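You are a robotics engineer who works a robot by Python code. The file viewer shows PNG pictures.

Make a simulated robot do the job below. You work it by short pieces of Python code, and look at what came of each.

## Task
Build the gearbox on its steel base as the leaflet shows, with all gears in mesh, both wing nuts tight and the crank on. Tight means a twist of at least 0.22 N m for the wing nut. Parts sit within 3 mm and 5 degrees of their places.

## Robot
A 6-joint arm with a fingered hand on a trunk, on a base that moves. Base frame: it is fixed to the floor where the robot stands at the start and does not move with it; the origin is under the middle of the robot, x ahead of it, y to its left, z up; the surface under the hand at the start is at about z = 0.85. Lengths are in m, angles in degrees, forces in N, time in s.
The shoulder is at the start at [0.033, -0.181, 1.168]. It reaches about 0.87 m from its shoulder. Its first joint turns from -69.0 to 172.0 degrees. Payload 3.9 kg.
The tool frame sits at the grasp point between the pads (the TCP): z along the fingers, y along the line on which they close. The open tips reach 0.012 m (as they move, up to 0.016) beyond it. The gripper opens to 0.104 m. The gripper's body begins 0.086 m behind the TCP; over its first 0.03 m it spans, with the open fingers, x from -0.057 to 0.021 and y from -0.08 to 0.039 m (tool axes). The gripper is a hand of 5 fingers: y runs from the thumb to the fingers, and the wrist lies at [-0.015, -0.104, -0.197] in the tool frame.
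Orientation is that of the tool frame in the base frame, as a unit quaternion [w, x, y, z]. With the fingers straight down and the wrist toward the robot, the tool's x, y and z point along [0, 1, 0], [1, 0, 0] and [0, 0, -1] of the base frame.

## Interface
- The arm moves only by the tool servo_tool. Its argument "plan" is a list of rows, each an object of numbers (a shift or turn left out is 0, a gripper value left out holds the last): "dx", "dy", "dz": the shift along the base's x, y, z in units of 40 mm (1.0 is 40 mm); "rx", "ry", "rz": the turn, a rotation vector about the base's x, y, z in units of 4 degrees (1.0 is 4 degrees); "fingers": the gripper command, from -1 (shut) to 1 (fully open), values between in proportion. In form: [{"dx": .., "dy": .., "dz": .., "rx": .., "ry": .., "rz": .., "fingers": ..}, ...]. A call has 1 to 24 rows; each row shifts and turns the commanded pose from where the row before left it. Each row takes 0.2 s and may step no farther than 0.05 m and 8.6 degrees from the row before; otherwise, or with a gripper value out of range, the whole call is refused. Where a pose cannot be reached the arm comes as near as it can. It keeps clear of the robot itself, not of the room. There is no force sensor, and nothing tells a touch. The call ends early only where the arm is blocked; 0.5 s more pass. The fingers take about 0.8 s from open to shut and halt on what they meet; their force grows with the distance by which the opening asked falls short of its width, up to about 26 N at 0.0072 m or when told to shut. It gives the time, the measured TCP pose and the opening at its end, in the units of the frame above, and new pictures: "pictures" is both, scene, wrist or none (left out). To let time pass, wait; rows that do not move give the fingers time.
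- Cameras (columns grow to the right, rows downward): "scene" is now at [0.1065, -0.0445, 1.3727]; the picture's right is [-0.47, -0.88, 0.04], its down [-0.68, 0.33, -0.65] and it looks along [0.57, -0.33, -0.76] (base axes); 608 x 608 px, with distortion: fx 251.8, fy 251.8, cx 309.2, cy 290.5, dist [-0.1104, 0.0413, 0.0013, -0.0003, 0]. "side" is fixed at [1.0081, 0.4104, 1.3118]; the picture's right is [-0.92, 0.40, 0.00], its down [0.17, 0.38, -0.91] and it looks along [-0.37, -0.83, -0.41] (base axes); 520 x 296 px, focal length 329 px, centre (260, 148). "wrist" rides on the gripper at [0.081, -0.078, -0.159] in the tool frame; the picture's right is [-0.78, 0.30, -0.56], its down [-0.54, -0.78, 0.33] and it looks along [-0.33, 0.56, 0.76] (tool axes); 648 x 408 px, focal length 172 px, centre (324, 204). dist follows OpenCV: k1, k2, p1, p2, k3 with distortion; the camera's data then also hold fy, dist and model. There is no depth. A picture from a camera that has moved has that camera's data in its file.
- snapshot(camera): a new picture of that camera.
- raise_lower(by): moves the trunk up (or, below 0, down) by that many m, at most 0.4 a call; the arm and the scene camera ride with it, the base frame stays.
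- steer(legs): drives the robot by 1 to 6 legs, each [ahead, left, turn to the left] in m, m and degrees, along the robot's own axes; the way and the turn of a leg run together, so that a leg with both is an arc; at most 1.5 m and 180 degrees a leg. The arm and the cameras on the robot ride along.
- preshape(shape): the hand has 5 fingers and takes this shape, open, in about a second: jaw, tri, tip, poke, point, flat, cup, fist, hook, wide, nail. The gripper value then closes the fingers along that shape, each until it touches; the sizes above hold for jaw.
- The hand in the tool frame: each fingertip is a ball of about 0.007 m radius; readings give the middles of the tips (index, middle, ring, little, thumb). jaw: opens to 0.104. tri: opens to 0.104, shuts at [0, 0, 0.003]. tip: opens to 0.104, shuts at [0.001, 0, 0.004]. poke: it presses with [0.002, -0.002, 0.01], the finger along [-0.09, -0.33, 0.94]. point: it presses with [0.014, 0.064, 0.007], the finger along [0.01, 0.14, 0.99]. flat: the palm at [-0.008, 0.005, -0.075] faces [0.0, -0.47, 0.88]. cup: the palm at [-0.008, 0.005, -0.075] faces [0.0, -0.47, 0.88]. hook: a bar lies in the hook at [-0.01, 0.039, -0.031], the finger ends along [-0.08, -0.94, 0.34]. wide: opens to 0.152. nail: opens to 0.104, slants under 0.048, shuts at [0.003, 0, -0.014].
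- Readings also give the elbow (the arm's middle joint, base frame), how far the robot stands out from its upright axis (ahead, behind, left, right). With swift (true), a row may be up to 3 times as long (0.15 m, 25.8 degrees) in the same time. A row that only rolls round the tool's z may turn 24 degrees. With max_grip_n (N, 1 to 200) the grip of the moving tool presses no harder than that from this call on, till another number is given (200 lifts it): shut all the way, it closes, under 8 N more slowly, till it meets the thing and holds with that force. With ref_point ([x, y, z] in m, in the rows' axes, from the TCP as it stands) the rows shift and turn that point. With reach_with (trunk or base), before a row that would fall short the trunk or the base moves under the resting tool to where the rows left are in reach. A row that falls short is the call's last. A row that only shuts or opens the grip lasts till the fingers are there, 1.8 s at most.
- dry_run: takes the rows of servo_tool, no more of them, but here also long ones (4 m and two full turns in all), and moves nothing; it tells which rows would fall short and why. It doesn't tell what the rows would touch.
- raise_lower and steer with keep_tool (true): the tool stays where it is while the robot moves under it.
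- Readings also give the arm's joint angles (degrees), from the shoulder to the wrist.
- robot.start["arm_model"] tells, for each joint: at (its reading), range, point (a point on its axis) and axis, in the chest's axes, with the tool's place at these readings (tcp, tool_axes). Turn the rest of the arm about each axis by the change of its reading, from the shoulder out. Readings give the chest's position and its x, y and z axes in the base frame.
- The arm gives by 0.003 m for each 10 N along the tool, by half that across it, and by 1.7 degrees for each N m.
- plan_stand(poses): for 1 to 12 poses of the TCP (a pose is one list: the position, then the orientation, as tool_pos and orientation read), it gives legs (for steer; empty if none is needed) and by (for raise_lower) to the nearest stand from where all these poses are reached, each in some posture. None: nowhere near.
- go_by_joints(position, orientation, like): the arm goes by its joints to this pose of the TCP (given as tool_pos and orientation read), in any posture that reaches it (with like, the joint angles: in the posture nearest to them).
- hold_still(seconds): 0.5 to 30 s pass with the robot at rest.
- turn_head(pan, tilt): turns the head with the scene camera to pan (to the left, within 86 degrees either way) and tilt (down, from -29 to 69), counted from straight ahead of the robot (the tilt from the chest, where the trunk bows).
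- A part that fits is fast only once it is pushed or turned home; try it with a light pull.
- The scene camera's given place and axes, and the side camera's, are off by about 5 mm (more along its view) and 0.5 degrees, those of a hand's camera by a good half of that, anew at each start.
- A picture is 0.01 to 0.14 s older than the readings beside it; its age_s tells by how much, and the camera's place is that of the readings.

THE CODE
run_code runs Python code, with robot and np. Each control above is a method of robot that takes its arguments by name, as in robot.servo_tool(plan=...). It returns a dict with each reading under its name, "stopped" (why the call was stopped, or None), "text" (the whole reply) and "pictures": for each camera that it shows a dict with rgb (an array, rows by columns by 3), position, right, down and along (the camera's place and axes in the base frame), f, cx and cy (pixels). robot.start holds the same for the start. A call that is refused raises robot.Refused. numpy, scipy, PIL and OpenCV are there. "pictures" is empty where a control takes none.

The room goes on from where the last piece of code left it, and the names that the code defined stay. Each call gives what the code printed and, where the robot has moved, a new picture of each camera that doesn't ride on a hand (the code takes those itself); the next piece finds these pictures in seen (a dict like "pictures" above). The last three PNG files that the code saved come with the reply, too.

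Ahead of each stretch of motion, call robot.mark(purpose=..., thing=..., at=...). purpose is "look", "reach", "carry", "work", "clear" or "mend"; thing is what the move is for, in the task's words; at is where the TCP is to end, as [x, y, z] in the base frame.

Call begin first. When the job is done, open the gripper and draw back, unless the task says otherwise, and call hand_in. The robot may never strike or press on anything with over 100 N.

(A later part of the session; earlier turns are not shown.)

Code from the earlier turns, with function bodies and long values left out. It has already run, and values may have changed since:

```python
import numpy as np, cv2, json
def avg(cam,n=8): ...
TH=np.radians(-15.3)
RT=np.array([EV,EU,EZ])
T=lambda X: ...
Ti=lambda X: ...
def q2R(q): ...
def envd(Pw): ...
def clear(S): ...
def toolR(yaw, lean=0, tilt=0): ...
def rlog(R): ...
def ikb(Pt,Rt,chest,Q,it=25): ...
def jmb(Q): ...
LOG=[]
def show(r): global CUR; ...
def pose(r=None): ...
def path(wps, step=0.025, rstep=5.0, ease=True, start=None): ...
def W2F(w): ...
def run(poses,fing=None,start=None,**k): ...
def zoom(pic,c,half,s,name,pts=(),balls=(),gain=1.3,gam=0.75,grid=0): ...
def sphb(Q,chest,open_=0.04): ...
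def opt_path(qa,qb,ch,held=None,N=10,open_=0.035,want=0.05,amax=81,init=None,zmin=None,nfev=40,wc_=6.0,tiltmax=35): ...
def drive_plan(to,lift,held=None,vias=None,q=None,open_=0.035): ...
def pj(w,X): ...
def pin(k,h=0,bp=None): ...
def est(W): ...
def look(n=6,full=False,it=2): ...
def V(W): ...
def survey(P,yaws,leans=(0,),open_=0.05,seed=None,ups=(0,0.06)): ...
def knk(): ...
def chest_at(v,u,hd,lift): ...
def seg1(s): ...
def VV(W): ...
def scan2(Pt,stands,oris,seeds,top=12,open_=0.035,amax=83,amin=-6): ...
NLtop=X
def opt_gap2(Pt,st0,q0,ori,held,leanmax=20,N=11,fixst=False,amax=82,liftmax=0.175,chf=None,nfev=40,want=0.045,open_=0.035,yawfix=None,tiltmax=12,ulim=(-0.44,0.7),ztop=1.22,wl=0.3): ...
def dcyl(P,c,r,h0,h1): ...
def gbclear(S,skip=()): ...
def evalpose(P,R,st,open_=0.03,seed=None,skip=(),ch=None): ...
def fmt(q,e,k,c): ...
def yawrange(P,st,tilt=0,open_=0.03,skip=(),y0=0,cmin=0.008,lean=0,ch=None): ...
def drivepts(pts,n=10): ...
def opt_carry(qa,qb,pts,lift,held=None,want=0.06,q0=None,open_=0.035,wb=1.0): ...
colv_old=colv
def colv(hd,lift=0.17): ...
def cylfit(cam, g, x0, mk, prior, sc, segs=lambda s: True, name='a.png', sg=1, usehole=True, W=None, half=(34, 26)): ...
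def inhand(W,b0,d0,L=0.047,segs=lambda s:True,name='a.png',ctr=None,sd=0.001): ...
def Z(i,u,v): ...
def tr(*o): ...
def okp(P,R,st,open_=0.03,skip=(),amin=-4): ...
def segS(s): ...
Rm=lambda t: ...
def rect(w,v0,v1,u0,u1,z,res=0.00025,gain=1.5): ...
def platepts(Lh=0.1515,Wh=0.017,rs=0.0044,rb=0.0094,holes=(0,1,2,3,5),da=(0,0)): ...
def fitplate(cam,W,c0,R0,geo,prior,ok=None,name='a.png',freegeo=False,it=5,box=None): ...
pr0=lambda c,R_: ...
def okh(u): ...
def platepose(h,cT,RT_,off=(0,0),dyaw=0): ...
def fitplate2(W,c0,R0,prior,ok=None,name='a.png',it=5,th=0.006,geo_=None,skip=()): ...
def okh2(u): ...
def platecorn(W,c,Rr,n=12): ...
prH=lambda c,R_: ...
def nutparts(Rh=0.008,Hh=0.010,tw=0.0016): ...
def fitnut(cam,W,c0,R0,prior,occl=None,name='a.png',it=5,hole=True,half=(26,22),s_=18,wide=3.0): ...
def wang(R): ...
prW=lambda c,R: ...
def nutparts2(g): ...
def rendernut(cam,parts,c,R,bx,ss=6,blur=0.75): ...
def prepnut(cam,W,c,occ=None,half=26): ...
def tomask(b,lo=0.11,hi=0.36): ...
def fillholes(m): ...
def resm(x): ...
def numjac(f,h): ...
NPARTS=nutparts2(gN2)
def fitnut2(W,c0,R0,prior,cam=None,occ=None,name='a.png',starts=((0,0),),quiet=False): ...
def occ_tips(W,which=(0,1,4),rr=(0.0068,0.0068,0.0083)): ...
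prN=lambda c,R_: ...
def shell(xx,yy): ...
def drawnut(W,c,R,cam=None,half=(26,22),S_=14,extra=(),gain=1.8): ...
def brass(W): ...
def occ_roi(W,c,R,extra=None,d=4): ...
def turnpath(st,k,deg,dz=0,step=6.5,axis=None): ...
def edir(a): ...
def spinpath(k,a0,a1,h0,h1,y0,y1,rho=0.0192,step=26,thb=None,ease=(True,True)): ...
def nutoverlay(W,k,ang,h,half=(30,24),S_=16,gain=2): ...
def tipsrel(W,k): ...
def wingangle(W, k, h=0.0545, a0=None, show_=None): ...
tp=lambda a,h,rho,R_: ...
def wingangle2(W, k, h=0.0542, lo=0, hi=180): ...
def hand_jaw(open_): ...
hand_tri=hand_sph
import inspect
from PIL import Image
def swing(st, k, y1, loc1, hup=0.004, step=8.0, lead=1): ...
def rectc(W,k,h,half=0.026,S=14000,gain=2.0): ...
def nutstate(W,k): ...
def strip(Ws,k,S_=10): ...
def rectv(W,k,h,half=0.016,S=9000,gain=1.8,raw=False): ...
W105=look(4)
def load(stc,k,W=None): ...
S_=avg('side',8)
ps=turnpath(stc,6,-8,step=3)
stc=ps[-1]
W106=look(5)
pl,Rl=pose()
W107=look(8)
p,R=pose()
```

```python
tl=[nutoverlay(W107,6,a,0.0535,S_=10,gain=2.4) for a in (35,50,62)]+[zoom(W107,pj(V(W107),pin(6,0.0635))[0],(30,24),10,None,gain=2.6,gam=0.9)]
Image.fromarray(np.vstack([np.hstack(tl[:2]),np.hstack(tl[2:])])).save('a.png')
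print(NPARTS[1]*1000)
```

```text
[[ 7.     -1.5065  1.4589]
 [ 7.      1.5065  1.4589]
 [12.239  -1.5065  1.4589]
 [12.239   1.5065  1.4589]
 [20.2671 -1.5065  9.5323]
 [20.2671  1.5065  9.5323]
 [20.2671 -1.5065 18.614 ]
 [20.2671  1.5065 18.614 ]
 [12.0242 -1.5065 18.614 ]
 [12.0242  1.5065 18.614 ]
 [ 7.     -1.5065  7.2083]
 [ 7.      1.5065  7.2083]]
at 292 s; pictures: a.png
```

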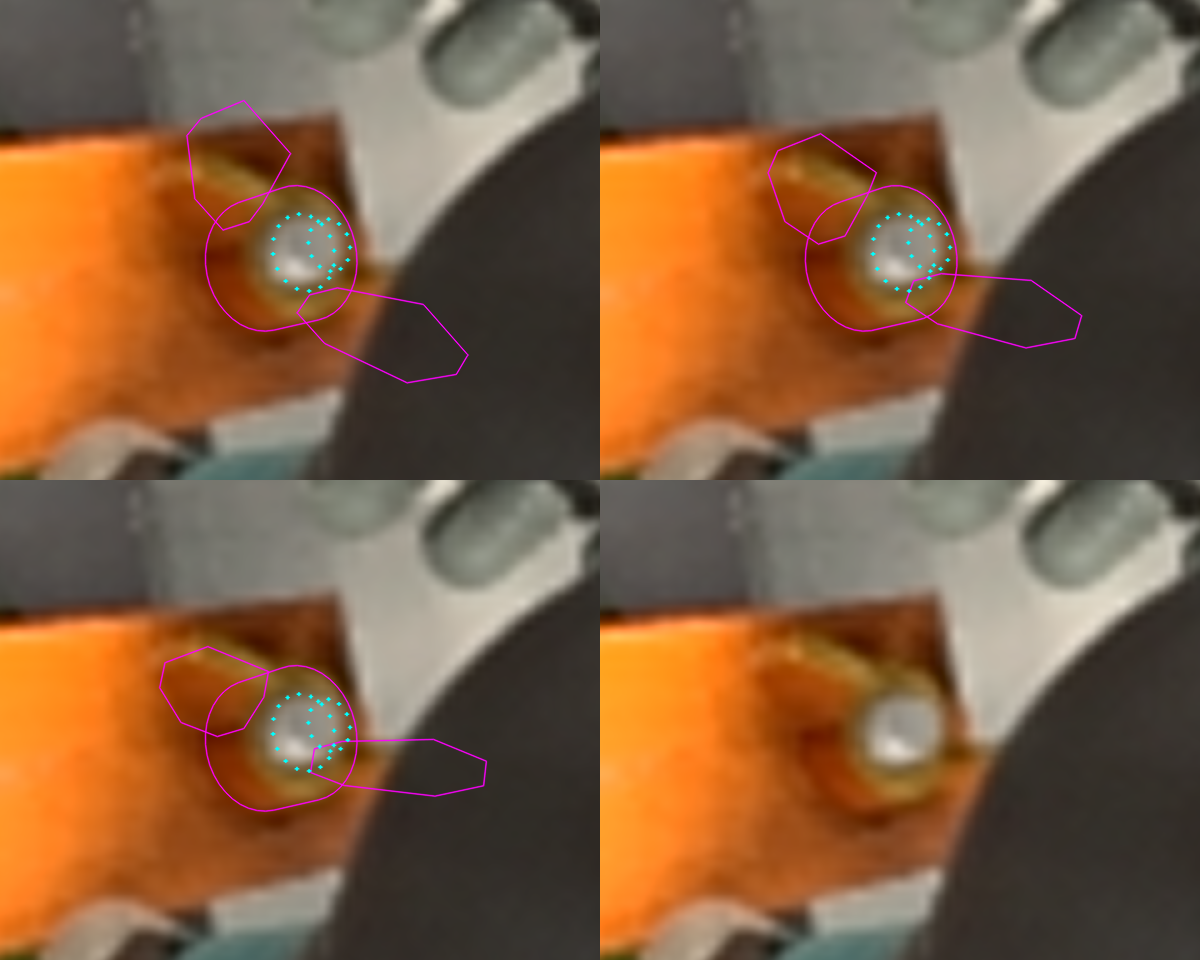

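```python
st=est(W107)
R1=toolR(-32.5);P1=pin(6,0.0720)+R1[:,0]*0.0128
robot.mark(purpose='work',thing='right wing nut',at=list(map(float,P1)))
run(path([(P1,R1)],step=0.003,rstep=3,start=st),start=st,fing=W2F(0.036))
W108=look(5);nutstate(W108,6);stc=est(W108);pu,Ru=pose()
show(robot.servo_tool(plan=[dict(fingers=-1.0)]))
W109=look(5);nutstate(W109,6);load(stc,6,W109)
strip([W108,W109],6)
```

```text
t 292.7 stop None T [ 0.877  -0.5475  0.9359] yaw -32.5 z [-0.0028  0.0004 -1.    ] w 0.0393 q [24.7, 37.5, 0.0, 69.8, 3.3, -77.0, 57.2]
  stand [ 0.1359 -0.3316] 35.4 chest [0.0167, -0.3685, 1.313] trunk [-0.415, 0.042] tips [[0.0059, 0.0254, 0.0042], [-0.0116, 0.0262, 0.0042], [-0.0272, 0.0262, 0.0], [-0.0428, 0.0278, -0.0123], [0.0003, -0.0263, 0.0033]]
  err mm [1.1 0.  0.9] deg [ 0.02  0.16 -0.  ]
yaw -32.5 loc [ 11.7   1.7 -71.8] tips [[5.9, 25.4, 4.2], [-11.6, 26.2, 4.2], [-27.2, 26.2, 0.0], [0.3, -26.3, 3.3]]
index rho 32.6 ang 1 h 67.5 | middle rho 28.0 ang -32 h 67.6 | thumb rho 27.4 ang 121 h 68.5 | 
t 294.7 stop None T [ 0.878  -0.5492  0.9347] yaw -32.5 z [-0.0016 -0.0012 -1.    ] w 0.0001 q [24.7, 37.6, 0.0, 69.9, 3.3, -77.1, 57.1]
  stand [ 0.136  -0.3316] 35.4 chest [0.0174, -0.3694, 1.3128] trunk [-0.415, 0.042] tips [[0.0095, 0.0048, 0.0056], [-0.0111, 0.0096, 0.0035], [-0.0282, 0.0057, 0.0], [-0.0419, 0.0028, -0.0119], [0.0007, -0.0065, 0.0034]]
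yaw -32.5 loc [ 11.8   1.5 -72.2] tips [[9.5, 4.8, 5.6], [-11.1, 9.6, 3.5], [-28.2, 5.7, 0.0], [0.7, -6.5, 3.4]]
index rho 22.5 ang 41 h 66.5 | middle rho 11.3 ang -28 h 68.7 | thumb rho 13.7 ang 78 h 68.8 | 
F [-1.  1.  1.] tau tcp 0.02 tau stud 0.03
at 295 s; pictures: scene, side, a.png
```

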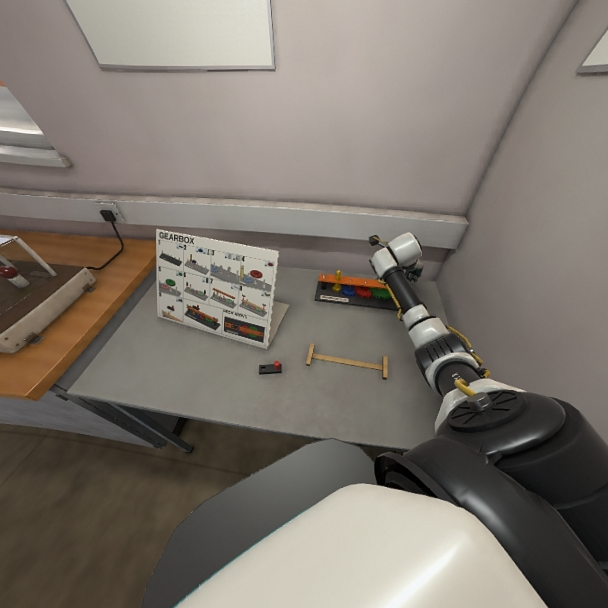

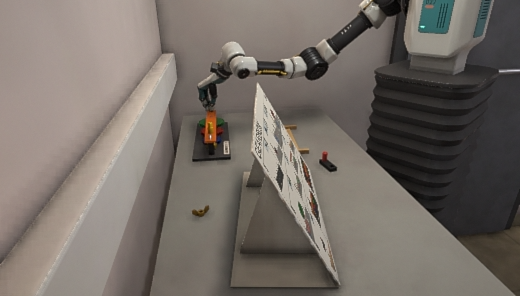

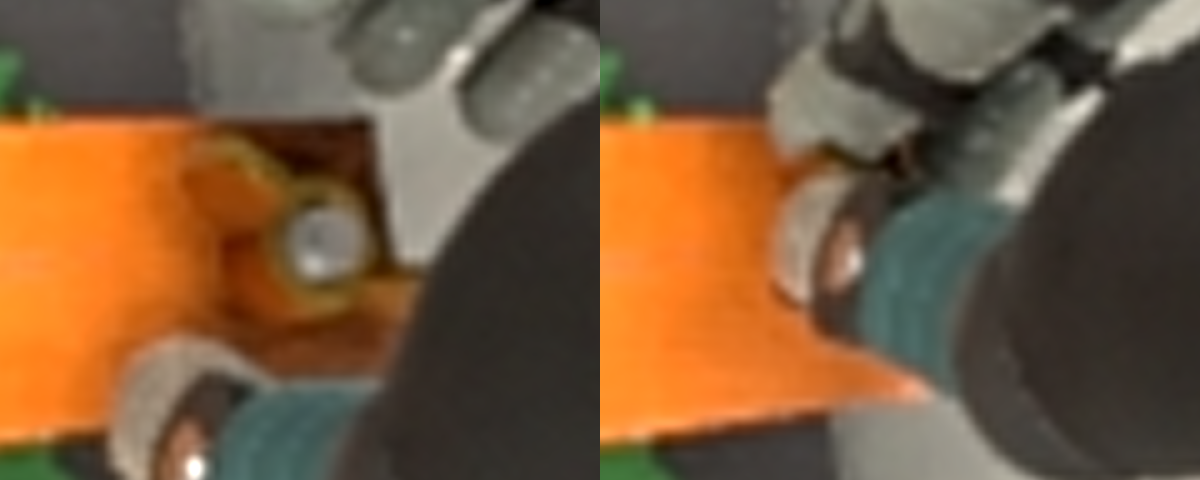

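```python
ps=turnpath(stc,6,-16,step=4)
run(ps,start=stc);stc=ps[-1]
W110=look(5);nutstate(W110,6);load(stc,6,W110);pl,Rl=pose()
strip([W109,W110],6)
```

```text
t 296.2 stop None T [ 0.8814 -0.549   0.9355] yaw -47.7 z [-0.0019  0.0035 -1.    ] w 0.0001 q [31.3, 33.7, 0.0, 61.8, -5.7, -82.4, 68.4]
  stand [ 0.136  -0.3316] 35.4 chest [0.0187, -0.3682, 1.3139] trunk [-0.415, 0.042] tips [[0.005, 0.0016, 0.0029], [-0.0111, 0.0096, 0.0035], [-0.0278, 0.0104, 0.002], [-0.0421, 0.0026, -0.0119], [-0.0021, -0.0089, 0.0031]]
  err mm [2.2 2.8 0.7] deg [ 0.23 -0.11  0.8 ]
yaw -47.7 loc [ 13.4   1.6 -72.3] tips [[5.0, 1.6, 2.9], [-11.1, 9.6, 3.5], [-27.8, 10.4, 2.0], [-2.1, -8.9, 3.1]]
index rho 18.7 ang 32 h 69.4 | middle rho 11.7 ang -36 h 68.7 | thumb rho 13.3 ang 74 h 69.2 | 
F [6. 7. 2.] tau tcp 0.51 tau stud 0.55
at 296 s; pictures: scene, side, a.png
```

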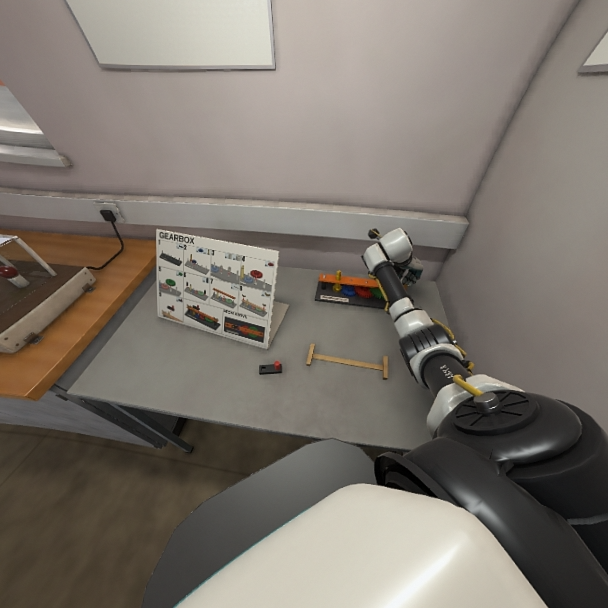

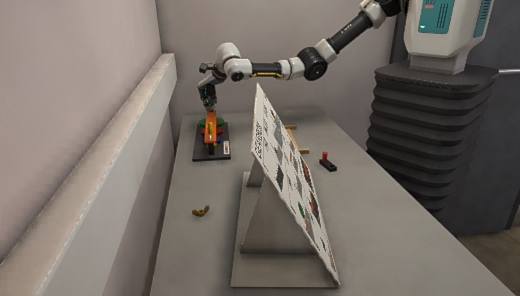

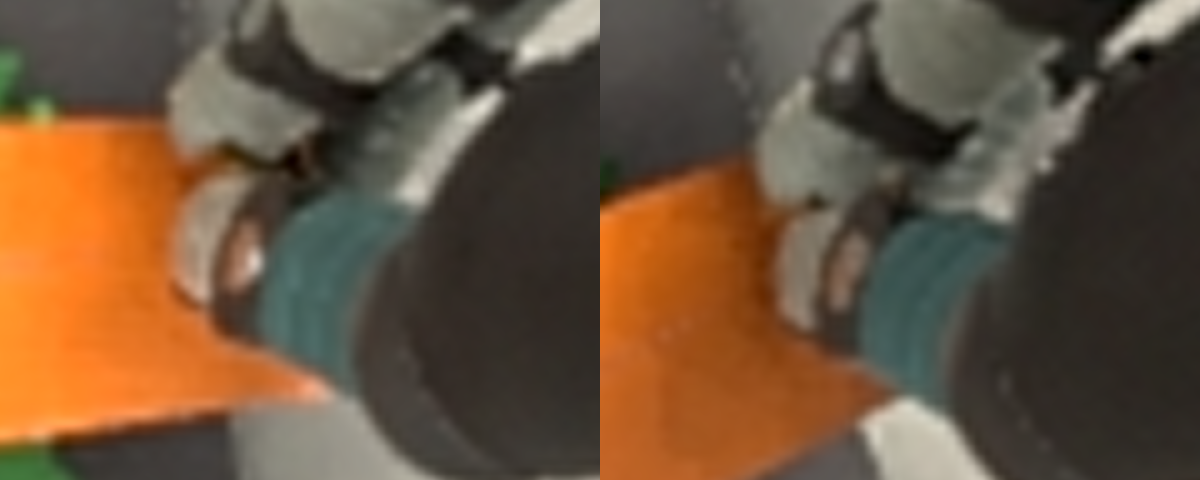

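```python
robot.mark(purpose='clear',thing='right wing nut',at=list(map(float,pose()[0])))
show(robot.servo_tool(plan=[dict(fingers=W2F(0.046))]))
W111=look(6);nutstate(W111,6);load(est(W111),6,W110)
p,R=pose();print('raw spring',(T(pl-p)*1000).round(1),np.degrees(RT@rlog(Rl@R.T)).round(2))
Image.fromarray(np.hstack([rectc(W,6,0.0633,S=10000) for W in (W108,W111)])).save('a.png')
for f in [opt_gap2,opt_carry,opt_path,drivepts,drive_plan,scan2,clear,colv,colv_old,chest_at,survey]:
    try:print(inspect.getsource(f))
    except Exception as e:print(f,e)
```

```text
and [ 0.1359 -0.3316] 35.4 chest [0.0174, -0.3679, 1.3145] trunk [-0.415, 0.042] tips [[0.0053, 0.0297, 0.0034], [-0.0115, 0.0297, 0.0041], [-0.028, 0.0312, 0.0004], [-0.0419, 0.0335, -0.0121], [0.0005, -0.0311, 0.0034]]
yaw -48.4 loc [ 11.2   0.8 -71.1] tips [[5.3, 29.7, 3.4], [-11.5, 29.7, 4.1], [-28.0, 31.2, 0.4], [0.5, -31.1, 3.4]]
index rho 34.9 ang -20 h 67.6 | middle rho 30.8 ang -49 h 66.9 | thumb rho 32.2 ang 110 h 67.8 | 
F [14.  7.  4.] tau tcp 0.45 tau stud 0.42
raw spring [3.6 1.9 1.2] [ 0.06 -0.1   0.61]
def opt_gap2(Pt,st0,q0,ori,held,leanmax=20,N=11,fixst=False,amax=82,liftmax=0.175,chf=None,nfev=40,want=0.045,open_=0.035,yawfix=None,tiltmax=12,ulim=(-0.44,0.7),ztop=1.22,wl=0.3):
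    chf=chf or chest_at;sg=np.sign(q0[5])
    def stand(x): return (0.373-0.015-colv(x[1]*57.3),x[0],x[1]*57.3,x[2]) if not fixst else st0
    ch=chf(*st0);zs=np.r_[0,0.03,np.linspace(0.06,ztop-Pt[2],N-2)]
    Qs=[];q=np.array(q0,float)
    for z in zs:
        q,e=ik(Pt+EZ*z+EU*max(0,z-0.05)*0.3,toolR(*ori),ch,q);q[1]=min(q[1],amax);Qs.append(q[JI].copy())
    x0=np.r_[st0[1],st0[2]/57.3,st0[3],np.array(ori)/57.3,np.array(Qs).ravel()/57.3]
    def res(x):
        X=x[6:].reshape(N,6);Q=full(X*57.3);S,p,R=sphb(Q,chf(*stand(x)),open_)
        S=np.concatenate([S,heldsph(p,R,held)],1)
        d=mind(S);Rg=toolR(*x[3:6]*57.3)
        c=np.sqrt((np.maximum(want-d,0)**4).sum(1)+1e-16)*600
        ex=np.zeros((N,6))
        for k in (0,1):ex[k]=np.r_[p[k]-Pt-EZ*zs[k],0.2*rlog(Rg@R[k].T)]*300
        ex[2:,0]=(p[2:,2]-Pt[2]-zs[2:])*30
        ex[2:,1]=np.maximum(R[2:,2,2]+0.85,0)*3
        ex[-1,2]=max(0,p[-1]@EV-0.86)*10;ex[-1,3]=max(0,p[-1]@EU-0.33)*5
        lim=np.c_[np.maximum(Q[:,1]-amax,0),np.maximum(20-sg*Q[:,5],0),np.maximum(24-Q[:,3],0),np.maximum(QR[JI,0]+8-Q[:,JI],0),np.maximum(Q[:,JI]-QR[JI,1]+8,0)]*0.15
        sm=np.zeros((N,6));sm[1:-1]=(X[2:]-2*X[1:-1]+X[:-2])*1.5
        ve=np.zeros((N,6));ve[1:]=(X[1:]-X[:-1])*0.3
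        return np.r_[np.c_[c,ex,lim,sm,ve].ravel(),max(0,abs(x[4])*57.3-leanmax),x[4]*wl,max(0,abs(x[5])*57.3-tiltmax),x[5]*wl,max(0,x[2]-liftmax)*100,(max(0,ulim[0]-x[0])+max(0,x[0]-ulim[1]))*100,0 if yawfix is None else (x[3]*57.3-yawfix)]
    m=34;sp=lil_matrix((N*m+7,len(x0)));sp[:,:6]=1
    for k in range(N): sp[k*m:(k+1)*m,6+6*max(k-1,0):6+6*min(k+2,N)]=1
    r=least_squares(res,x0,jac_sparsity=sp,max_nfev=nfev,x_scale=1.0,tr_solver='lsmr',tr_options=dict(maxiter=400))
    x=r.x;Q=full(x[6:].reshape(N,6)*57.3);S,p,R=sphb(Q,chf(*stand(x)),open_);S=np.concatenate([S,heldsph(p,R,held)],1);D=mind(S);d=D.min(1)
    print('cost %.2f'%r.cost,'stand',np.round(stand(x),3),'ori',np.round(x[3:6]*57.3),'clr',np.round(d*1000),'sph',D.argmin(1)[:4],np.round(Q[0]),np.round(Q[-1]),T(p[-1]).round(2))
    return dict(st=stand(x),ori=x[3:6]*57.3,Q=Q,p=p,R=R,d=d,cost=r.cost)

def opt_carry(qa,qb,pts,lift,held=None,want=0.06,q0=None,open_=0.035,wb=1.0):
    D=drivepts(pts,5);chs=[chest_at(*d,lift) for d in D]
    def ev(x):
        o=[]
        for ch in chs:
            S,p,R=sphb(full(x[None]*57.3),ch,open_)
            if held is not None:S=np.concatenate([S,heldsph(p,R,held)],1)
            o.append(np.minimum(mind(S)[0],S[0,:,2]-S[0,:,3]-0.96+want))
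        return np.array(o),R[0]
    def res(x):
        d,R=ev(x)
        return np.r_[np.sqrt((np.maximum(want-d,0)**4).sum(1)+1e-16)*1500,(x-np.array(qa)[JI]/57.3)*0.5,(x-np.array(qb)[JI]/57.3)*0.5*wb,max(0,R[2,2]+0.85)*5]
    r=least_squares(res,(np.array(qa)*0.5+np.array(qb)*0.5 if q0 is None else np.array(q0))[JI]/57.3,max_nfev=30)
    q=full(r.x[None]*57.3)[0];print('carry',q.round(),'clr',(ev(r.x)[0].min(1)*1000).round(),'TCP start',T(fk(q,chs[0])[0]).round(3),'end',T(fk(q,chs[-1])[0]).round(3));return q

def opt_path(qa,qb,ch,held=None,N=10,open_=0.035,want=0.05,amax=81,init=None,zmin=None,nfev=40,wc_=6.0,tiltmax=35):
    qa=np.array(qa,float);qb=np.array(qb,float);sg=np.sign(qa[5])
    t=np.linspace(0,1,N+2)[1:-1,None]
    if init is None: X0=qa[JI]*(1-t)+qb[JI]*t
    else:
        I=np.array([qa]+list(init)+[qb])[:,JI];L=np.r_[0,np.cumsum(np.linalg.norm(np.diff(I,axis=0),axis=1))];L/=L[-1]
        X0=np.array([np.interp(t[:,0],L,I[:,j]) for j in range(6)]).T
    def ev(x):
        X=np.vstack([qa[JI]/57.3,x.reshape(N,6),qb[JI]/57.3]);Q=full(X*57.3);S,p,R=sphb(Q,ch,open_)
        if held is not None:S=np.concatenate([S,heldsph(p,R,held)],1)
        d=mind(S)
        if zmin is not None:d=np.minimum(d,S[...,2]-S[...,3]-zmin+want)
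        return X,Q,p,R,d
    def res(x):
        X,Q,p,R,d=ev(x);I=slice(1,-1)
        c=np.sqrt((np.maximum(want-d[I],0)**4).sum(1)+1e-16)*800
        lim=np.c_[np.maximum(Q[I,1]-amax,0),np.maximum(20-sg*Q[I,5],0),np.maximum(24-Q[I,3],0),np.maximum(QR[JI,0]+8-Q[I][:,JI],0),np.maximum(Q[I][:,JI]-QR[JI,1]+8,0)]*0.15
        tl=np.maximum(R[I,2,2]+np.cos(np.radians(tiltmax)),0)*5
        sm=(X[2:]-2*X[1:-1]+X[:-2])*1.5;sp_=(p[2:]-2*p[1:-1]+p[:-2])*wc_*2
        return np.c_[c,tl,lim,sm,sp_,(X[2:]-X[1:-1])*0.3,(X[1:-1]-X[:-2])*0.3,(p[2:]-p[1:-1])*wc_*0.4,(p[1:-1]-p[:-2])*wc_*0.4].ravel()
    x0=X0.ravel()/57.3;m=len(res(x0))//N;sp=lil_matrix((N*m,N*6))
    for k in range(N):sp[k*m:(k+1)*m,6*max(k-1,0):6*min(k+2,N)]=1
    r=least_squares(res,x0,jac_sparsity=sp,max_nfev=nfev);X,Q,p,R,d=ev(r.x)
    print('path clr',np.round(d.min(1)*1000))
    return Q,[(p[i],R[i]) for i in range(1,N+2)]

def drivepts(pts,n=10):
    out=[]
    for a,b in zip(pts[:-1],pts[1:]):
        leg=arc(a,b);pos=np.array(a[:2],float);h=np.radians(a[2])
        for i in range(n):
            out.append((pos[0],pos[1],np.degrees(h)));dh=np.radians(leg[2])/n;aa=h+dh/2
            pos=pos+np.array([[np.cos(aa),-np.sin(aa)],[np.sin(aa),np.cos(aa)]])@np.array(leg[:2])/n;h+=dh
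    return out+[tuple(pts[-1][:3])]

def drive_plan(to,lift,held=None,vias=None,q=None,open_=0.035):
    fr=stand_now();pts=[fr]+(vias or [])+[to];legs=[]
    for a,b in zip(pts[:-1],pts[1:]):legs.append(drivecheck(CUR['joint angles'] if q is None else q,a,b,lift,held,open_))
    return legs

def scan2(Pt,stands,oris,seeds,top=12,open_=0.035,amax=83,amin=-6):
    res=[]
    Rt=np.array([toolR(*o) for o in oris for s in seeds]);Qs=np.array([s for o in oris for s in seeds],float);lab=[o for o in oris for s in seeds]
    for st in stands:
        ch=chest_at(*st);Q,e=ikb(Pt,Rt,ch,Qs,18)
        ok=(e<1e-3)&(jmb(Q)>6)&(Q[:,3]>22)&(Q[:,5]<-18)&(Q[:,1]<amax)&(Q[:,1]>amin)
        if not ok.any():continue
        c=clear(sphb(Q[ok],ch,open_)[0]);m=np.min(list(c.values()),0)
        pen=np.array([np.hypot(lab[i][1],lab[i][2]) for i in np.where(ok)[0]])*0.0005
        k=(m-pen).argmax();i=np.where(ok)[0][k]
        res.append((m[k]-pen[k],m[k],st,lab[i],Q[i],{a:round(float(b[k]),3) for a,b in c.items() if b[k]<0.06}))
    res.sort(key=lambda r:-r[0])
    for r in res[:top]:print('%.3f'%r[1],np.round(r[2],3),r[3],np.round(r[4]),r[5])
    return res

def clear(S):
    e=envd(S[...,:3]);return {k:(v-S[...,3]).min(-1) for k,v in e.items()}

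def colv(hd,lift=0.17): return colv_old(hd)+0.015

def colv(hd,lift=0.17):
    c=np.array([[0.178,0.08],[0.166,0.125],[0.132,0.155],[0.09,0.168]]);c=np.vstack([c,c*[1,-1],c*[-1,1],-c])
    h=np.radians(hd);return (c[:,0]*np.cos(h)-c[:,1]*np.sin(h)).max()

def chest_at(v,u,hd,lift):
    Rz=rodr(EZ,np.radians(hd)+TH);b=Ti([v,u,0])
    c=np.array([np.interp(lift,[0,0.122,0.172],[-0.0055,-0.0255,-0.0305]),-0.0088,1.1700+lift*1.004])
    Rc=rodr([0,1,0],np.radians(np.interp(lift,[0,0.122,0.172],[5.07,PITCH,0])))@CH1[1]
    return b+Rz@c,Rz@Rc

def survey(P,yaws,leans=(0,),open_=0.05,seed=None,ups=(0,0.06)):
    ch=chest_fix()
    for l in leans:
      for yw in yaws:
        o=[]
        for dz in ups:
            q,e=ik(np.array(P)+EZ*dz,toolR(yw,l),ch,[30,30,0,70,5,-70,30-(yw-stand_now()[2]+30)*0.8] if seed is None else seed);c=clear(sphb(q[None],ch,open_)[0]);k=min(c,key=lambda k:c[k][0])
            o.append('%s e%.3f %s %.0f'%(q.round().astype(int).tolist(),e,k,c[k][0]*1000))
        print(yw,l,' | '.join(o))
at 298 s; pictures: scene, side, a.png
```

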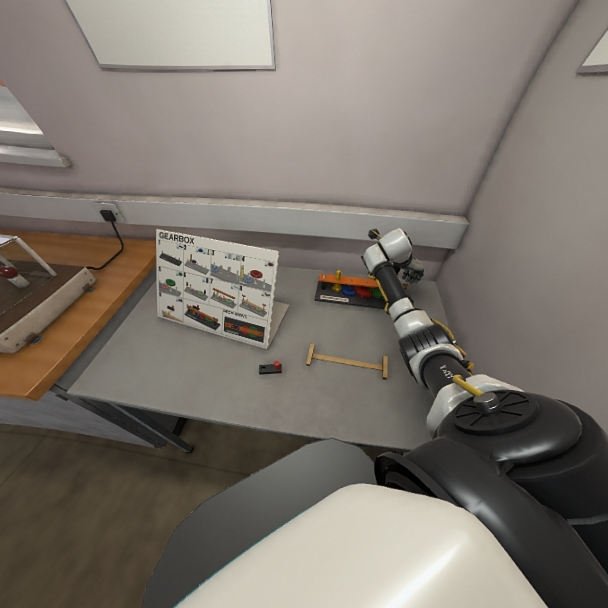

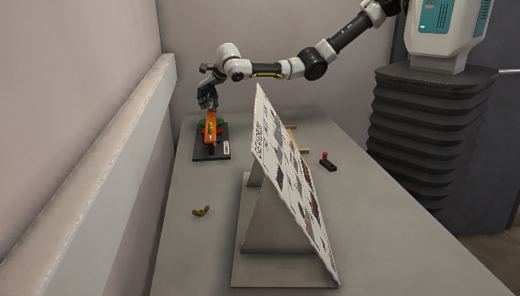

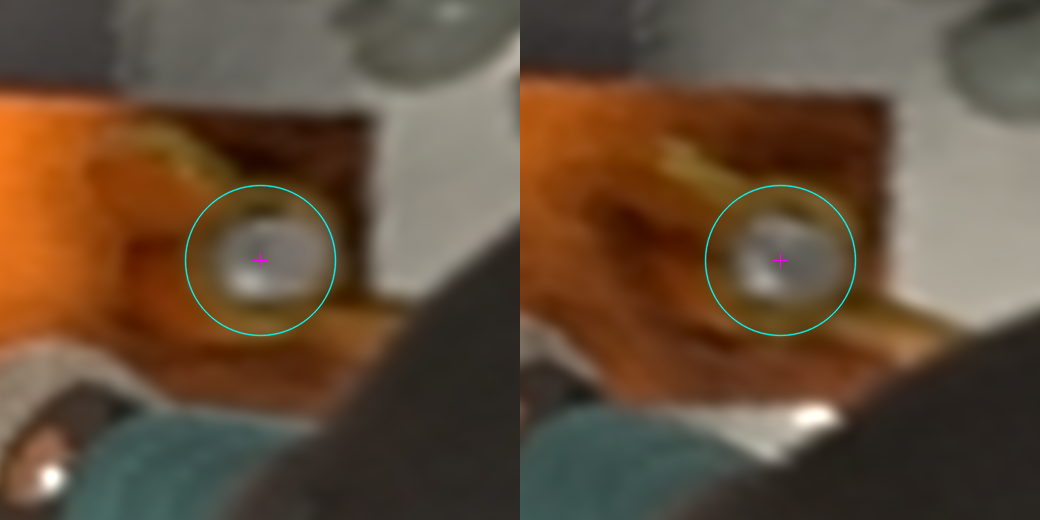

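```python
for l in LOG:
    if 170<l['time']<232:
        b=l['robot x, y, heading'];R=q2R(l['orientation']);y=RT@R[:,1]
        print(l['time'],T(l['tool_pos']).round(3),'yaw %.0f'%np.degrees(np.arctan2(y[1],y[0])),(RT@R[:,2]).round(2),l['width'],np.round(l['joint angles']).astype(int).tolist(),T([b[0],b[1],0])[:2].round(3),round(b[2]-np.degrees(TH),1),l['trunk travel left (down, up)'][1],l['stopped'])
```

```text
170.8 [0.96  0.194 0.89 ] yaw 110 [ 0.38 -0.01 -0.93] 0.0137 [-7, 70, 0, 41, 111, -46, -93] [ 0.178 -0.046] 90.4 0.007 None
176.1 [0.754 0.506 1.158] yaw 116 [ 0.36  0.22 -0.91] 0.0143 [38, 52, 0, 81, 52, -76, -41] [ 0.178 -0.046] 90.4 0.007 None
180.4 [ 0.917 -0.487  1.158] yaw 61 [ 0.38 -0.17 -0.91] 0.0144 [38, 52, 0, 81, 52, -76, -41] [ 0.136 -0.332] 35.4 0.007 None
183.7 [ 0.877 -0.29   0.985] yaw 43 [ 0.15 -0.22 -0.96] 0.0135 [40, 16, 0, 66, 8, -70, -19] [ 0.136 -0.332] 35.4 0.007 None
185.6 [ 0.875 -0.29   0.957] yaw 43 [ 0.15 -0.22 -0.96] 0.0135 [39, 15, 0, 62, 8, -65, -19] [ 0.136 -0.332] 35.4 0.007 None
187.5 [ 0.875 -0.289  0.905] yaw 42 [ 0.13 -0.22 -0.97] 0.0136 [39, 14, 0, 53, 7, -56, -19] [ 0.136 -0.332] 35.4 0.007 None
189.0 [ 0.875 -0.289  0.905] yaw 42 [ 0.14 -0.22 -0.97] 0.0347 [39, 14, 0, 52, 7, -56, -19] [ 0.136 -0.332] 35.4 0.007 None
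193.6 [ 0.591 -0.389  0.904] yaw -4 [-0. -0. -1.] 0.0546 [-15, 5, 0, 121, -19, -78, 41] [ 0.136 -0.332] 35.4 0.007 None
195.0 [ 0.589 -0.387  0.871] yaw -4 [-0.    0.01 -1.  ] 0.0495 [-16, 4, 0, 116, -20, -72, 43] [ 0.136 -0.332] 35.4 0.007 None
196.3 [ 0.589 -0.387  0.872] yaw -4 [-0.  0. -1.] 0.03 [-16, 4, 0, 116, -20, -72, 43] [ 0.136 -0.332] 35.4 0.007 None
201.0 [ 0.878 -0.422  0.968] yaw -2 [-0.01  0.01 -1.  ] 0.0275 [29, 29, 0, 73, 8, -71, 30] [ 0.136 -0.332] 35.4 0.007 None
202.8 [ 0.872 -0.424  0.948] yaw -1 [ 0.02  0.04 -1.  ] 0.0275 [25, 29, 0, 74, 9, -66, 31] [ 0.136 -0.332] 35.4 0.007 None
204.1 [ 0.875 -0.421  0.939] yaw -1 [ 0.02  0.05 -1.  ] 0.0275 [25, 29, 0, 72, 10, -65, 31] [ 0.136 -0.332] 35.4 0.007 None
205.6 [ 0.875 -0.422  0.928] yaw -1 [ 0.02  0.05 -1.  ] 0.0275 [25, 28, 0, 70, 9, -62, 31] [ 0.136 -0.332] 35.4 0.007 None
207.1 [ 0.875 -0.424  0.918] yaw -1 [ 0.02  0.05 -1.  ] 0.0279 [25, 28, 0, 68, 9, -61, 31] [ 0.136 -0.332] 35.4 0.007 None
208.8 [ 0.875 -0.423  0.916] yaw -1 [ 0.02  0.05 -1.  ] 0.0505 [25, 28, 0, 68, 9, -61, 31] [ 0.136 -0.332] 35.4 0.007 None
212.2 [ 0.917 -0.63   0.985] yaw -7 [ 0.  0. -1.] 0.0319 [27, 50, 0, 57, 30, -59, 21] [ 0.136 -0.332] 35.4 0.007 None
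213.9 [ 0.917 -0.629  0.895] yaw -7 [ 0. -0. -1.] 0.0319 [26, 52, 0, 60, 32, -59, 23] [ 0.136 -0.332] 35.4 0.099 None
215.8 [ 0.948 -0.632  0.863] yaw -6 [ 0.03 -0.   -1.  ] 0.0307 [43, 45, 0, 35, 27, -48, 9] [ 0.136 -0.332] 35.4 0.099 None
217.5 [ 0.949 -0.632  0.86 ] yaw -6 [ 0.03 -0.01 -1.  ] 0.0173 [43, 45, 0, 34, 27, -47, 8] [ 0.136 -0.332] 35.4 0.099 None
218.6 [ 0.945 -0.631  0.876] yaw -6 [ 0.03 -0.01 -1.  ] 0.0162 [38, 47, 0, 44, 28, -52, 13] [ 0.136 -0.332] 35.4 0.099 None
220.6 [ 0.918 -0.62   0.899] yaw 0 [ 0.03  0.03 -1.  ] 0.0138 [23, 54, 0, 63, 41, -56, 16] [ 0.136 -0.332] 35.4 0.099 None
221.9 [ 0.918 -0.622  0.956] yaw 0 [ 0.04  0.03 -1.  ] 0.0138 [23, 53, 0, 61, 40, -55, 15] [ 0.136 -0.332] 35.4 0.042 None
224.3 [ 0.868 -0.558  0.95 ] yaw 50 [ 0.01  0.05 -1.  ] 0.0115 [24, 57, 0, 61, 77, -67, -42] [ 0.136 -0.332] 35.4 0.042 None
225.4 [ 0.87  -0.562  0.946] yaw 50 [-0.02 -0.   -1.  ] 0.0114 [28, 54, 0, 58, 71, -70, -43] [ 0.136 -0.332] 35.4 0.042 None
226.8 [ 0.868 -0.561  0.938] yaw 50 [-0.02 -0.   -1.  ] 0.0114 [28, 54, 0, 56, 70, -70, -44] [ 0.136 -0.332] 35.4 0.042 None
228.7 [ 0.869 -0.561  0.935] yaw 50 [-0.02 -0.   -1.  ] 0.0113 [28, 54, 0, 57, 71, -69, -44] [ 0.136 -0.332] 35.4 0.042 None
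229.6 [ 0.869 -0.561  0.933] yaw 50 [-0.01 -0.01 -1.  ] 0.0134 [27, 54, 0, 58, 70, -68, -44] [ 0.136 -0.332] 35.4 0.042 None
at 298 s; pictures: none, as the robot has not moved
```

```python
for l in LOG:
    if l['time']<172:
        b=l['robot x, y, heading'];R=q2R(l['orientation']);y=RT@R[:,1];t=T(l['tool_pos'])
        if t[1]>-0.25:print(l['time'],t.round(3),'yaw %.0f'%np.degrees(np.arctan2(y[1],y[0])),(RT@R[:,2]).round(2),l['width'],np.round(l['joint angles']).astype(int).tolist(),T([b[0],b[1],0])[:2].round(3),round(b[2]-np.degrees(TH),1),l['trunk travel left (down, up)'][1],l['stopped'])
print(NLtop, T(NLtop))
c=[]
for n,W in list(globals().items()):
    if n[0]=='W' and n[1:].isdigit() and isinstance(W,dict):
        try:
            w=V(W);d=Ti([0.9074,0.0117,0.86])-w['position'];u=pj(w,Ti([0.9074,0.0117,0.86]))[0]
            if d@w['along']>0 and 0<u[0]<648 and 0<u[1]<408 and np.linalg.norm(d)<0.45:c.append((np.linalg.norm(d),n,u.round()))
        except Exception as e:pass
print(sorted(c,key=lambda x:x[0]))
```

```text
7.1 [0.558 0.204 1.368] yaw 86 [-0. -0. -1.] 0.1021 [27, 120, 0, 130, 107, -64, 38] [ 0.169 -0.123] 85.5 0.011 None
8.7 [0.56  0.206 1.367] yaw 86 [-0. -0. -1.] 0.1021 [27, 120, 0, 130, 107, -64, 38] [ 0.169 -0.123] 85.5 0.011 None
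12.3 [0.859 0.283 1.221] yaw 102 [-0.02  0.34 -0.94] 0.1021 [24, 82, 0, 69, 107, -63, -42] [ 0.169 -0.123] 85.5 0.011 None
15.8 [0.893 0.161 1.002] yaw 101 [-0.06  0.25 -0.97] 0.042 [-8, 80, 0, 49, 140, -57, -79] [ 0.169 -0.123] 85.5 0.011 None
17.3 [0.918 0.093 0.95 ] yaw 103 [ 0.1   0.03 -0.99] 0.042 [-21, 82, 0, 52, 136, -50, -81] [ 0.169 -0.123] 85.5 0.011 None
18.9 [0.919 0.093 0.912] yaw 103 [ 0.1   0.02 -0.99] 0.0318 [-7, 73, 0, 47, 119, -54, -80] [ 0.169 -0.123] 85.5 0.011 None
20.7 [0.919 0.09  0.915] yaw 103 [ 0.1   0.02 -0.99] 0.01 [-7, 73, 0, 46, 118, -54, -80] [ 0.169 -0.123] 85.5 0.011 None
26.5 [0.559 0.373 1.212] yaw 84 [ 0.13  0.24 -0.96] 0.0094 [35, 26, 0, 119, 19, -100, 8] [ 0.169 -0.123] 85.5 0.011 None
86.5 [ 0.933 -0.175  0.894] yaw 41 [-0. -0. -1.] 0.0305 [54, 23, 0, 35, 23, -54, -17] [ 0.148 -0.311] 46.1 0.059 None
87.8 [ 0.931 -0.177  0.872] yaw 41 [-0.  0. -1.] 0.0255 [56, 22, 0, 27, 25, -49, -20] [ 0.148 -0.311] 46.1 0.059 None
89.6 [ 0.929 -0.177  0.871] yaw 41 [-0.  0. -1.] 0.0115 [54, 22, 0, 29, 25, -49, -19] [ 0.148 -0.311] 46.1 0.059 None
92.5 [ 0.885 -0.246  0.996] yaw 28 [ 0. -0. -1.] 0.0102 [33, 33, 0, 83, 23, -80, 12] [ 0.148 -0.311] 46.1 0.059 None
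138.6 [ 0.697 -0.248  0.926] yaw 16 [-0.  0. -1.] 0.0415 [18, -9, 0, 104, -16, -84, 8] [ 0.15 -0.3 ] 27.2 0.059 None
140.7 [ 0.691 -0.235  0.893] yaw 34 [-0.01 -0.   -1.  ] 0.0402 [16, -6, 0, 102, -1, -80, -8] [ 0.15 -0.3 ] 27.2 0.059 None
142.3 [ 0.69  -0.235  0.893] yaw 34 [-0.01 -0.   -1.  ] 0.0151 [16, -6, 0, 102, -1, -81, -8] [ 0.15 -0.3 ] 27.2 0.059 None
162.2 [0.78  0.486 1.168] yaw 84 [ 0.12  0.06 -0.99] 0.036 [43, 52, 0, 75, 42, -81, -9] [ 0.178 -0.046] 90.4 0.007 None
166.2 [0.938 0.245 0.952] yaw 113 [ 0.33  0.14 -0.93] 0.0395 [-22, 82, 0, 51, 138, -41, -97] [ 0.178 -0.046] 90.4 0.007 None
168.9 [0.96  0.194 0.89 ] yaw 110 [ 0.38 -0.01 -0.93] 0.0395 [-7, 70, 0, 41, 111, -46, -93] [ 0.178 -0.046] 90.4 0.007 None
170.8 [0.96  0.194 0.89 ] yaw 110 [ 0.38 -0.01 -0.93] 0.0137 [-7, 70, 0, 41, 111, -46, -93] [ 0.178 -0.046] 90.4 0.007 None
[ 0.8783 -0.2281  0.86  ] [0.9074 0.0117 0.86  ]
[(np.float64(0.21746856784544386), 'W6', array([246., 295.])), (np.float64(0.2181920773657454), 'W7', array([247., 293.])), (np.float64(0.25158229677877275), 'W5', array([235., 293.])), (np.float64(0.2652671145485773), 'W31', array([242., 100.])), (np.float64(0.27840540695371846), 'W30', array([236., 115.])), (np.float64(0.3590779670912925), 'W65', array([265.,  20.])), (np.float64(0.388795608375461), 'W64', array([250.,  49.])), (np.float64(0.3898761176813947), 'W13', array([96., 14.])), (np.float64(0.40698828503701967), 'W63', array([242.,  61.])), (np.float64(0.407002727040776), 'W12', array([104.,  38.])), (np.float64(0.43059028482997486), 'W11', array([112.,  62.])), (np.float64(0.43285715008363074), 'W28', array([182.,  86.])), (np.float64(0.4352148491133689), 'W49', array([267.,  71.])), (np.float64(0.43592396673740474), 'W29', array([181.,  86.])), (np.float64(0.4416400914584188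), 'W51', array([327.,  90.])), (np.float64(0.44224947950618904), 'W50', array([328.,  90.])), (np.float64(0.4495187826853149), 'W17', array([78., 16.]))]
at 298 s; pictures: none, as the robot has not moved
```

```python
hand_sph=hand_tri
import time
t0=time.time()
for z in (0.86,0.95,1.05,1.10):
    g=np.stack(np.meshgrid(np.arange(0.5,1.0,0.005),np.arange(-0.3,0.45,0.005),[z],indexing='ij'),-1).reshape(-1,3)
    d=envd(g@RT)['leaf'];m=d<0.006
    print(z,g[m].min(0).round(3),g[m].max(0).round(3))
PN=Ti([0.9074,0.0117,0.8615])
stands=[(0.373-0.015-colv(h)+0.0,u,h,l) for h in (55,65,75,85,90,100) for u in np.arange(-0.40,0.11,0.05) for l in (0.175,0.12)]
oris=[(y,l,t) for y in (101,111) for l in (0,-8,-15,8) for t in (0,-6,6)]
res=scan2(PN,stands,oris,[[-19,72,0,42,141,-54,-100],[-7,70,0,41,111,-46,-93],[40,40,0,40,60,-70,-70]],top=25)
print(time.time()-t0)
```

```text
0.86 [ 0.605 -0.155  0.86 ] [0.83  0.265 0.86 ]
0.95 [ 0.65  -0.165  0.95 ] [0.805 0.255 0.95 ]
1.05 [ 0.705 -0.17   1.05 ] [0.78  0.245 1.05 ]
1.1 [ 0.735 -0.175  1.1  ] [0.81  0.245 1.1  ]
0.032 [ 0.168 -0.05  85.     0.175] (101, -8, 6) [ -40.   77.    0.   45.  155.  -45. -103.] {'leaf': 0.032, 'duct': 0.046}
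0.032 [ 0.175 -0.1   90.     0.175] (111, -8, 6) [ -37.   75.    0.   41.  152.  -51. -108.] {'leaf': 0.035, 'duct': 0.032}
0.035 [ 0.175 -0.15  90.     0.175] (111, -15, 6) [ -41.   78.    0.   51.  156.  -37. -109.] {'leaf': 0.035, 'duct': 0.055}
0.026 [ 0.168 -0.    85.     0.175] (111, -8, 6) [ -33.   72.    0.   32.  149.  -61. -116.] {'leaf': 0.026, 'duct': 0.027}
0.028 [ 0.168 -0.1   85.     0.175] (111, -15, 6) [ -36.   76.    0.   51.  148.  -40. -108.] {'leaf': 0.028, 'duct': 0.055}
0.024 [ 0.168 -0.15  85.     0.12 ] (111, -8, 6) [-30.  82.   0.  52. 140. -49. -93.] {'leaf': 0.024, 'duct': 0.032}
0.023 [ 0.175 -0.2   90.     0.12 ] (111, -8, 0) [ -29.   80.    0.   44.  150.  -53. -100.] {'leaf': 0.026, 'duct': 0.023}
0.023 [ 0.175 -0.2   90.     0.175] (101, -15, 0) [-32.  75.   0.  53. 147. -31. -96.] {'leaf': 0.023}
0.020 [  0.162  -0.2   100.      0.175] (101, -8, 6) [-34.  72.   0.  33. 150. -47. -95.] {'leaf': 0.02, 'duct': 0.046}
0.018 [ 0.168 -0.1   85.     0.12 ] (101, 0, 6) [-34.  82.   0.  44. 147. -56. -89.] {'leaf': 0.027, 'duct': 0.018}
0.022 [ 0.175 -0.25  90.     0.12 ] (111, -15, 0) [-28.  81.   0.  53. 145. -40. -97.] {'leaf': 0.022, 'duct': 0.045}
0.017 [ 0.175 -0.05  90.     0.175] (101, 0, 6) [ -30.   71.    0.   28.  146.  -62. -101.] {'leaf': 0.027, 'duct': 0.017}
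0.018 [ 0.157 -0.    75.     0.12 ] (101, -8, 0) [ -33.   81.    0.   45.  154.  -55. -106.] {'leaf': 0.018, 'duct': 0.039}
0.018 [ 0.157  0.05  75.     0.12 ] (111, -8, 6) [ -32.   81.    0.   40.  148.  -62. -113.] {'leaf': 0.018, 'duct': 0.031}
0.018 [ 0.168 -0.15  85.     0.175] (101, -15, 0) [-28.  74.   0.  53. 142. -35. -97.] {'leaf': 0.018}
0.015 [  0.162  -0.25  100.      0.12 ] (111, -8, 6) [-32.  79.   0.  33. 149. -54. -97.] {'leaf': 0.015, 'duct': 0.032}
0.017 [ 0.168 -0.2   85.     0.12 ] (111, -15, 0) [-24.  79.   0.  55. 140. -43. -97.] {'leaf': 0.017, 'duct': 0.045}
0.017 [ 0.157  0.1   75.     0.175] (101, -15, 6) [ -38.   74.    0.   39.  156.  -50. -120.] {'leaf': 0.017, 'duct': 0.058}
0.017 [ 0.157  0.05  75.     0.175] (101, -15, 6) [ -36.   76.    0.   47.  151.  -43. -112.] {'leaf': 0.017}
0.016 [  0.162  -0.25  100.      0.175] (101, -15, 0) [ -33.   73.    0.   38.  157.  -38. -103.] {'leaf': 0.016}
0.011 [  0.162  -0.2   100.      0.12 ] (101, 0, 6) [-32.  77.   0.  25. 150. -62. -91.] {'leaf': 0.011, 'duct': 0.018}
0.011 [ 0.157 -0.05  75.     0.12 ] (101, -8, 0) [-22.  79.   0.  51. 139. -52. -94.] {'leaf': 0.011, 'duct': 0.041}
0.011 [ 0.157  0.1   75.     0.12 ] (111, -8, 6) [ -30.   78.    0.   31.  147.  -70. -119.] {'leaf': 0.011, 'duct': 0.024}
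0.011 [  0.162  -0.3   100.      0.12 ] (111, -15, 6) [-35.  82.   0.  43. 149. -41. -95.] {'leaf': 0.011, 'duct': 0.055}
0.011 [ 0.157 -0.    75.     0.175] (101, -15, 6) [ -30.   75.    0.   54.  137.  -39. -100.] {'leaf': 0.011}
7.6874682903289795
at 298 s; pictures: none, as the robot has not moved
```

```python
def yawscan(P,st,yaws,lean=0,tilt=0,open_=0.02,skip=('s1',),seeds=([39,15,0,62,8,-65,-19],[-7,70,0,41,111,-46,-93],[-10,40,0,80,50,-60,0])):
    ch=chest_at(*st);Rt=np.array([toolR(y,lean,tilt) for y in yaws for s in seeds]);Qs=np.array([s for y in yaws for s in seeds],float)
    Q,e=ikb(P,Rt,ch,Qs,22);ok=(e<1e-3)&(jmb(Q)>5)&(Q[:,3]>18)&(Q[:,5]<-15)&(Q[:,1]<83)&(Q[:,1]>-6)
    S=sphb(Q,ch,open_)[0];c={**clear(S),**gbclear(S,skip)};K=list(c);M=np.array([c[k] for k in K]);m=np.where(ok,M.min(0),-1).reshape(len(yaws),-1);kk=M.argmin(0).reshape(len(yaws),-1)
    b=m.argmax(1);return ' '.join('%4s'%('-' if m[i,b[i]]<-0.5 else '%d%s'%(m[i,b[i]]*1000,K[kk[i,b[i]]][0])) for i in range(len(yaws)))
yaws=list(range(-45,136,15));print(' '*26,' '.join('%4d'%y for y in yaws))
for st in [(0.136,-0.332,35.4,0.14),(0.136,-0.332,35.4,0.175),(0.136,-0.42,35,0.14),(0.136,-0.42,50,0.14),(0.136,-0.33,55,0.14),(0.15,-0.33,70,0.14),(0.15,-0.42,70,0.14),(0.168,-0.42,85,0.14),(0.168,-0.3,85,0.14),(0.168,-0.2,85,0.175),(0.175,-0.15,90,0.175),(0.175,-0.15,90,0.1),(0.172,-0.1,88,0.175),(0.168,-0.05,85,0.175)]:
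    print('%-26s'%str(st),yawscan(pin(1,0.071),st,yaws))
```

```text
                            -45  -30  -15    0   15   30   45   60   75   90  105  120  135
(0.136, -0.332, 35.4, 0.14) -21l -14l   6l  14s  18s  20s  17s  10s   6s    -    -    -    -
(0.136, -0.332, 35.4, 0.175)    - -12l   8l  14s  18s  20s  17s  10s    -    -    -    -    -
(0.136, -0.42, 35, 0.14)      -    -  11s  14s  18s  20s  17s  10s    -    -    -    -    -
(0.136, -0.42, 50, 0.14)   -22l -10l  11s  14s  18s  20s  17s  10s   6s   4s    -    -    -
(0.136, -0.33, 55, 0.14)   -22l  -9l  11s  14s  18s  20s  17s  10s   6s   4s    -    -    -
(0.15, -0.33, 70, 0.14)     -7l    -    -    -    -    -    -    -    -    -   7s  12s    -
(0.15, -0.42, 70, 0.14)    -20l   4l  11s  14s  18s    -    -    -    -   4s   7s  12s    -
(0.168, -0.42, 85, 0.14)      -    -    -    -    -    -    -    -    -    -    -    -   0d
(0.168, -0.3, 85, 0.14)       -    -    -    -    -    -    -    -    -    -    -    -    -
(0.168, -0.2, 85, 0.175)      -    -    -    -    -    -    -    -    -    -    -    -    -
(0.175, -0.15, 90, 0.175)     -    -    -    -    -    -    -    -    -    -    -    -    -
(0.175, -0.15, 90, 0.1)       -    -    -    -    -    -    -    -    -    -    -    -    -
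(0.172, -0.1, 88, 0.175)      -    -    -    -    -    -    -    -    -    -    -    -    -
(0.168, -0.05, 85, 0.175)     -    -    -    -    -    -    -    -    -    -    -    -    -
at 298 s; pictures: none, as the robot has not moved
```

```python
def views_of(Pt,dmax=0.5):
    c=[]
    for n,W in list(globals().items()):
        if n[0]=='W' and n[1:].isdigit() and isinstance(W,dict):
            try:
                w=V(W);d=Pt-w['position'];u=pj(w,Pt)[0]
                if d@w['along']>0 and 10<u[0]<638 and 10<u[1]<398 and np.linalg.norm(d)<dmax:c.append((round(float(d@w['along']),3),round(float(np.linalg.norm(d)),3),n,u.round().tolist()))
            except Exception as e:pass
    return sorted(c)
cv_=views_of(Ti([0.535,-0.17,0.858]),0.55);print(cv_)
tl=[]
for _,_,n,_ in cv_[:12]:
    im=rect(V(globals()[n]),0.49,0.58,-0.225,-0.115,0.858,res=0.0003,gain=2);cv2.putText(im,n,(3,16),0,0.55,(255,255,0),2);tl.append(im)
while len(tl)%4:tl.append(np.zeros_like(tl[0]))
Image.fromarray(np.vstack([np.hstack(tl[i:i+4]) for i in range(0,len(tl),4)])).save('a.png')
```

```text
[(0.122, 0.206, 'W51', [97.0, 267.0]), (0.123, 0.206, 'W50', [99.0, 265.0]), (0.132, 0.24, 'W49', [97.0, 334.0])]
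at 298 s; pictures: a.png
```

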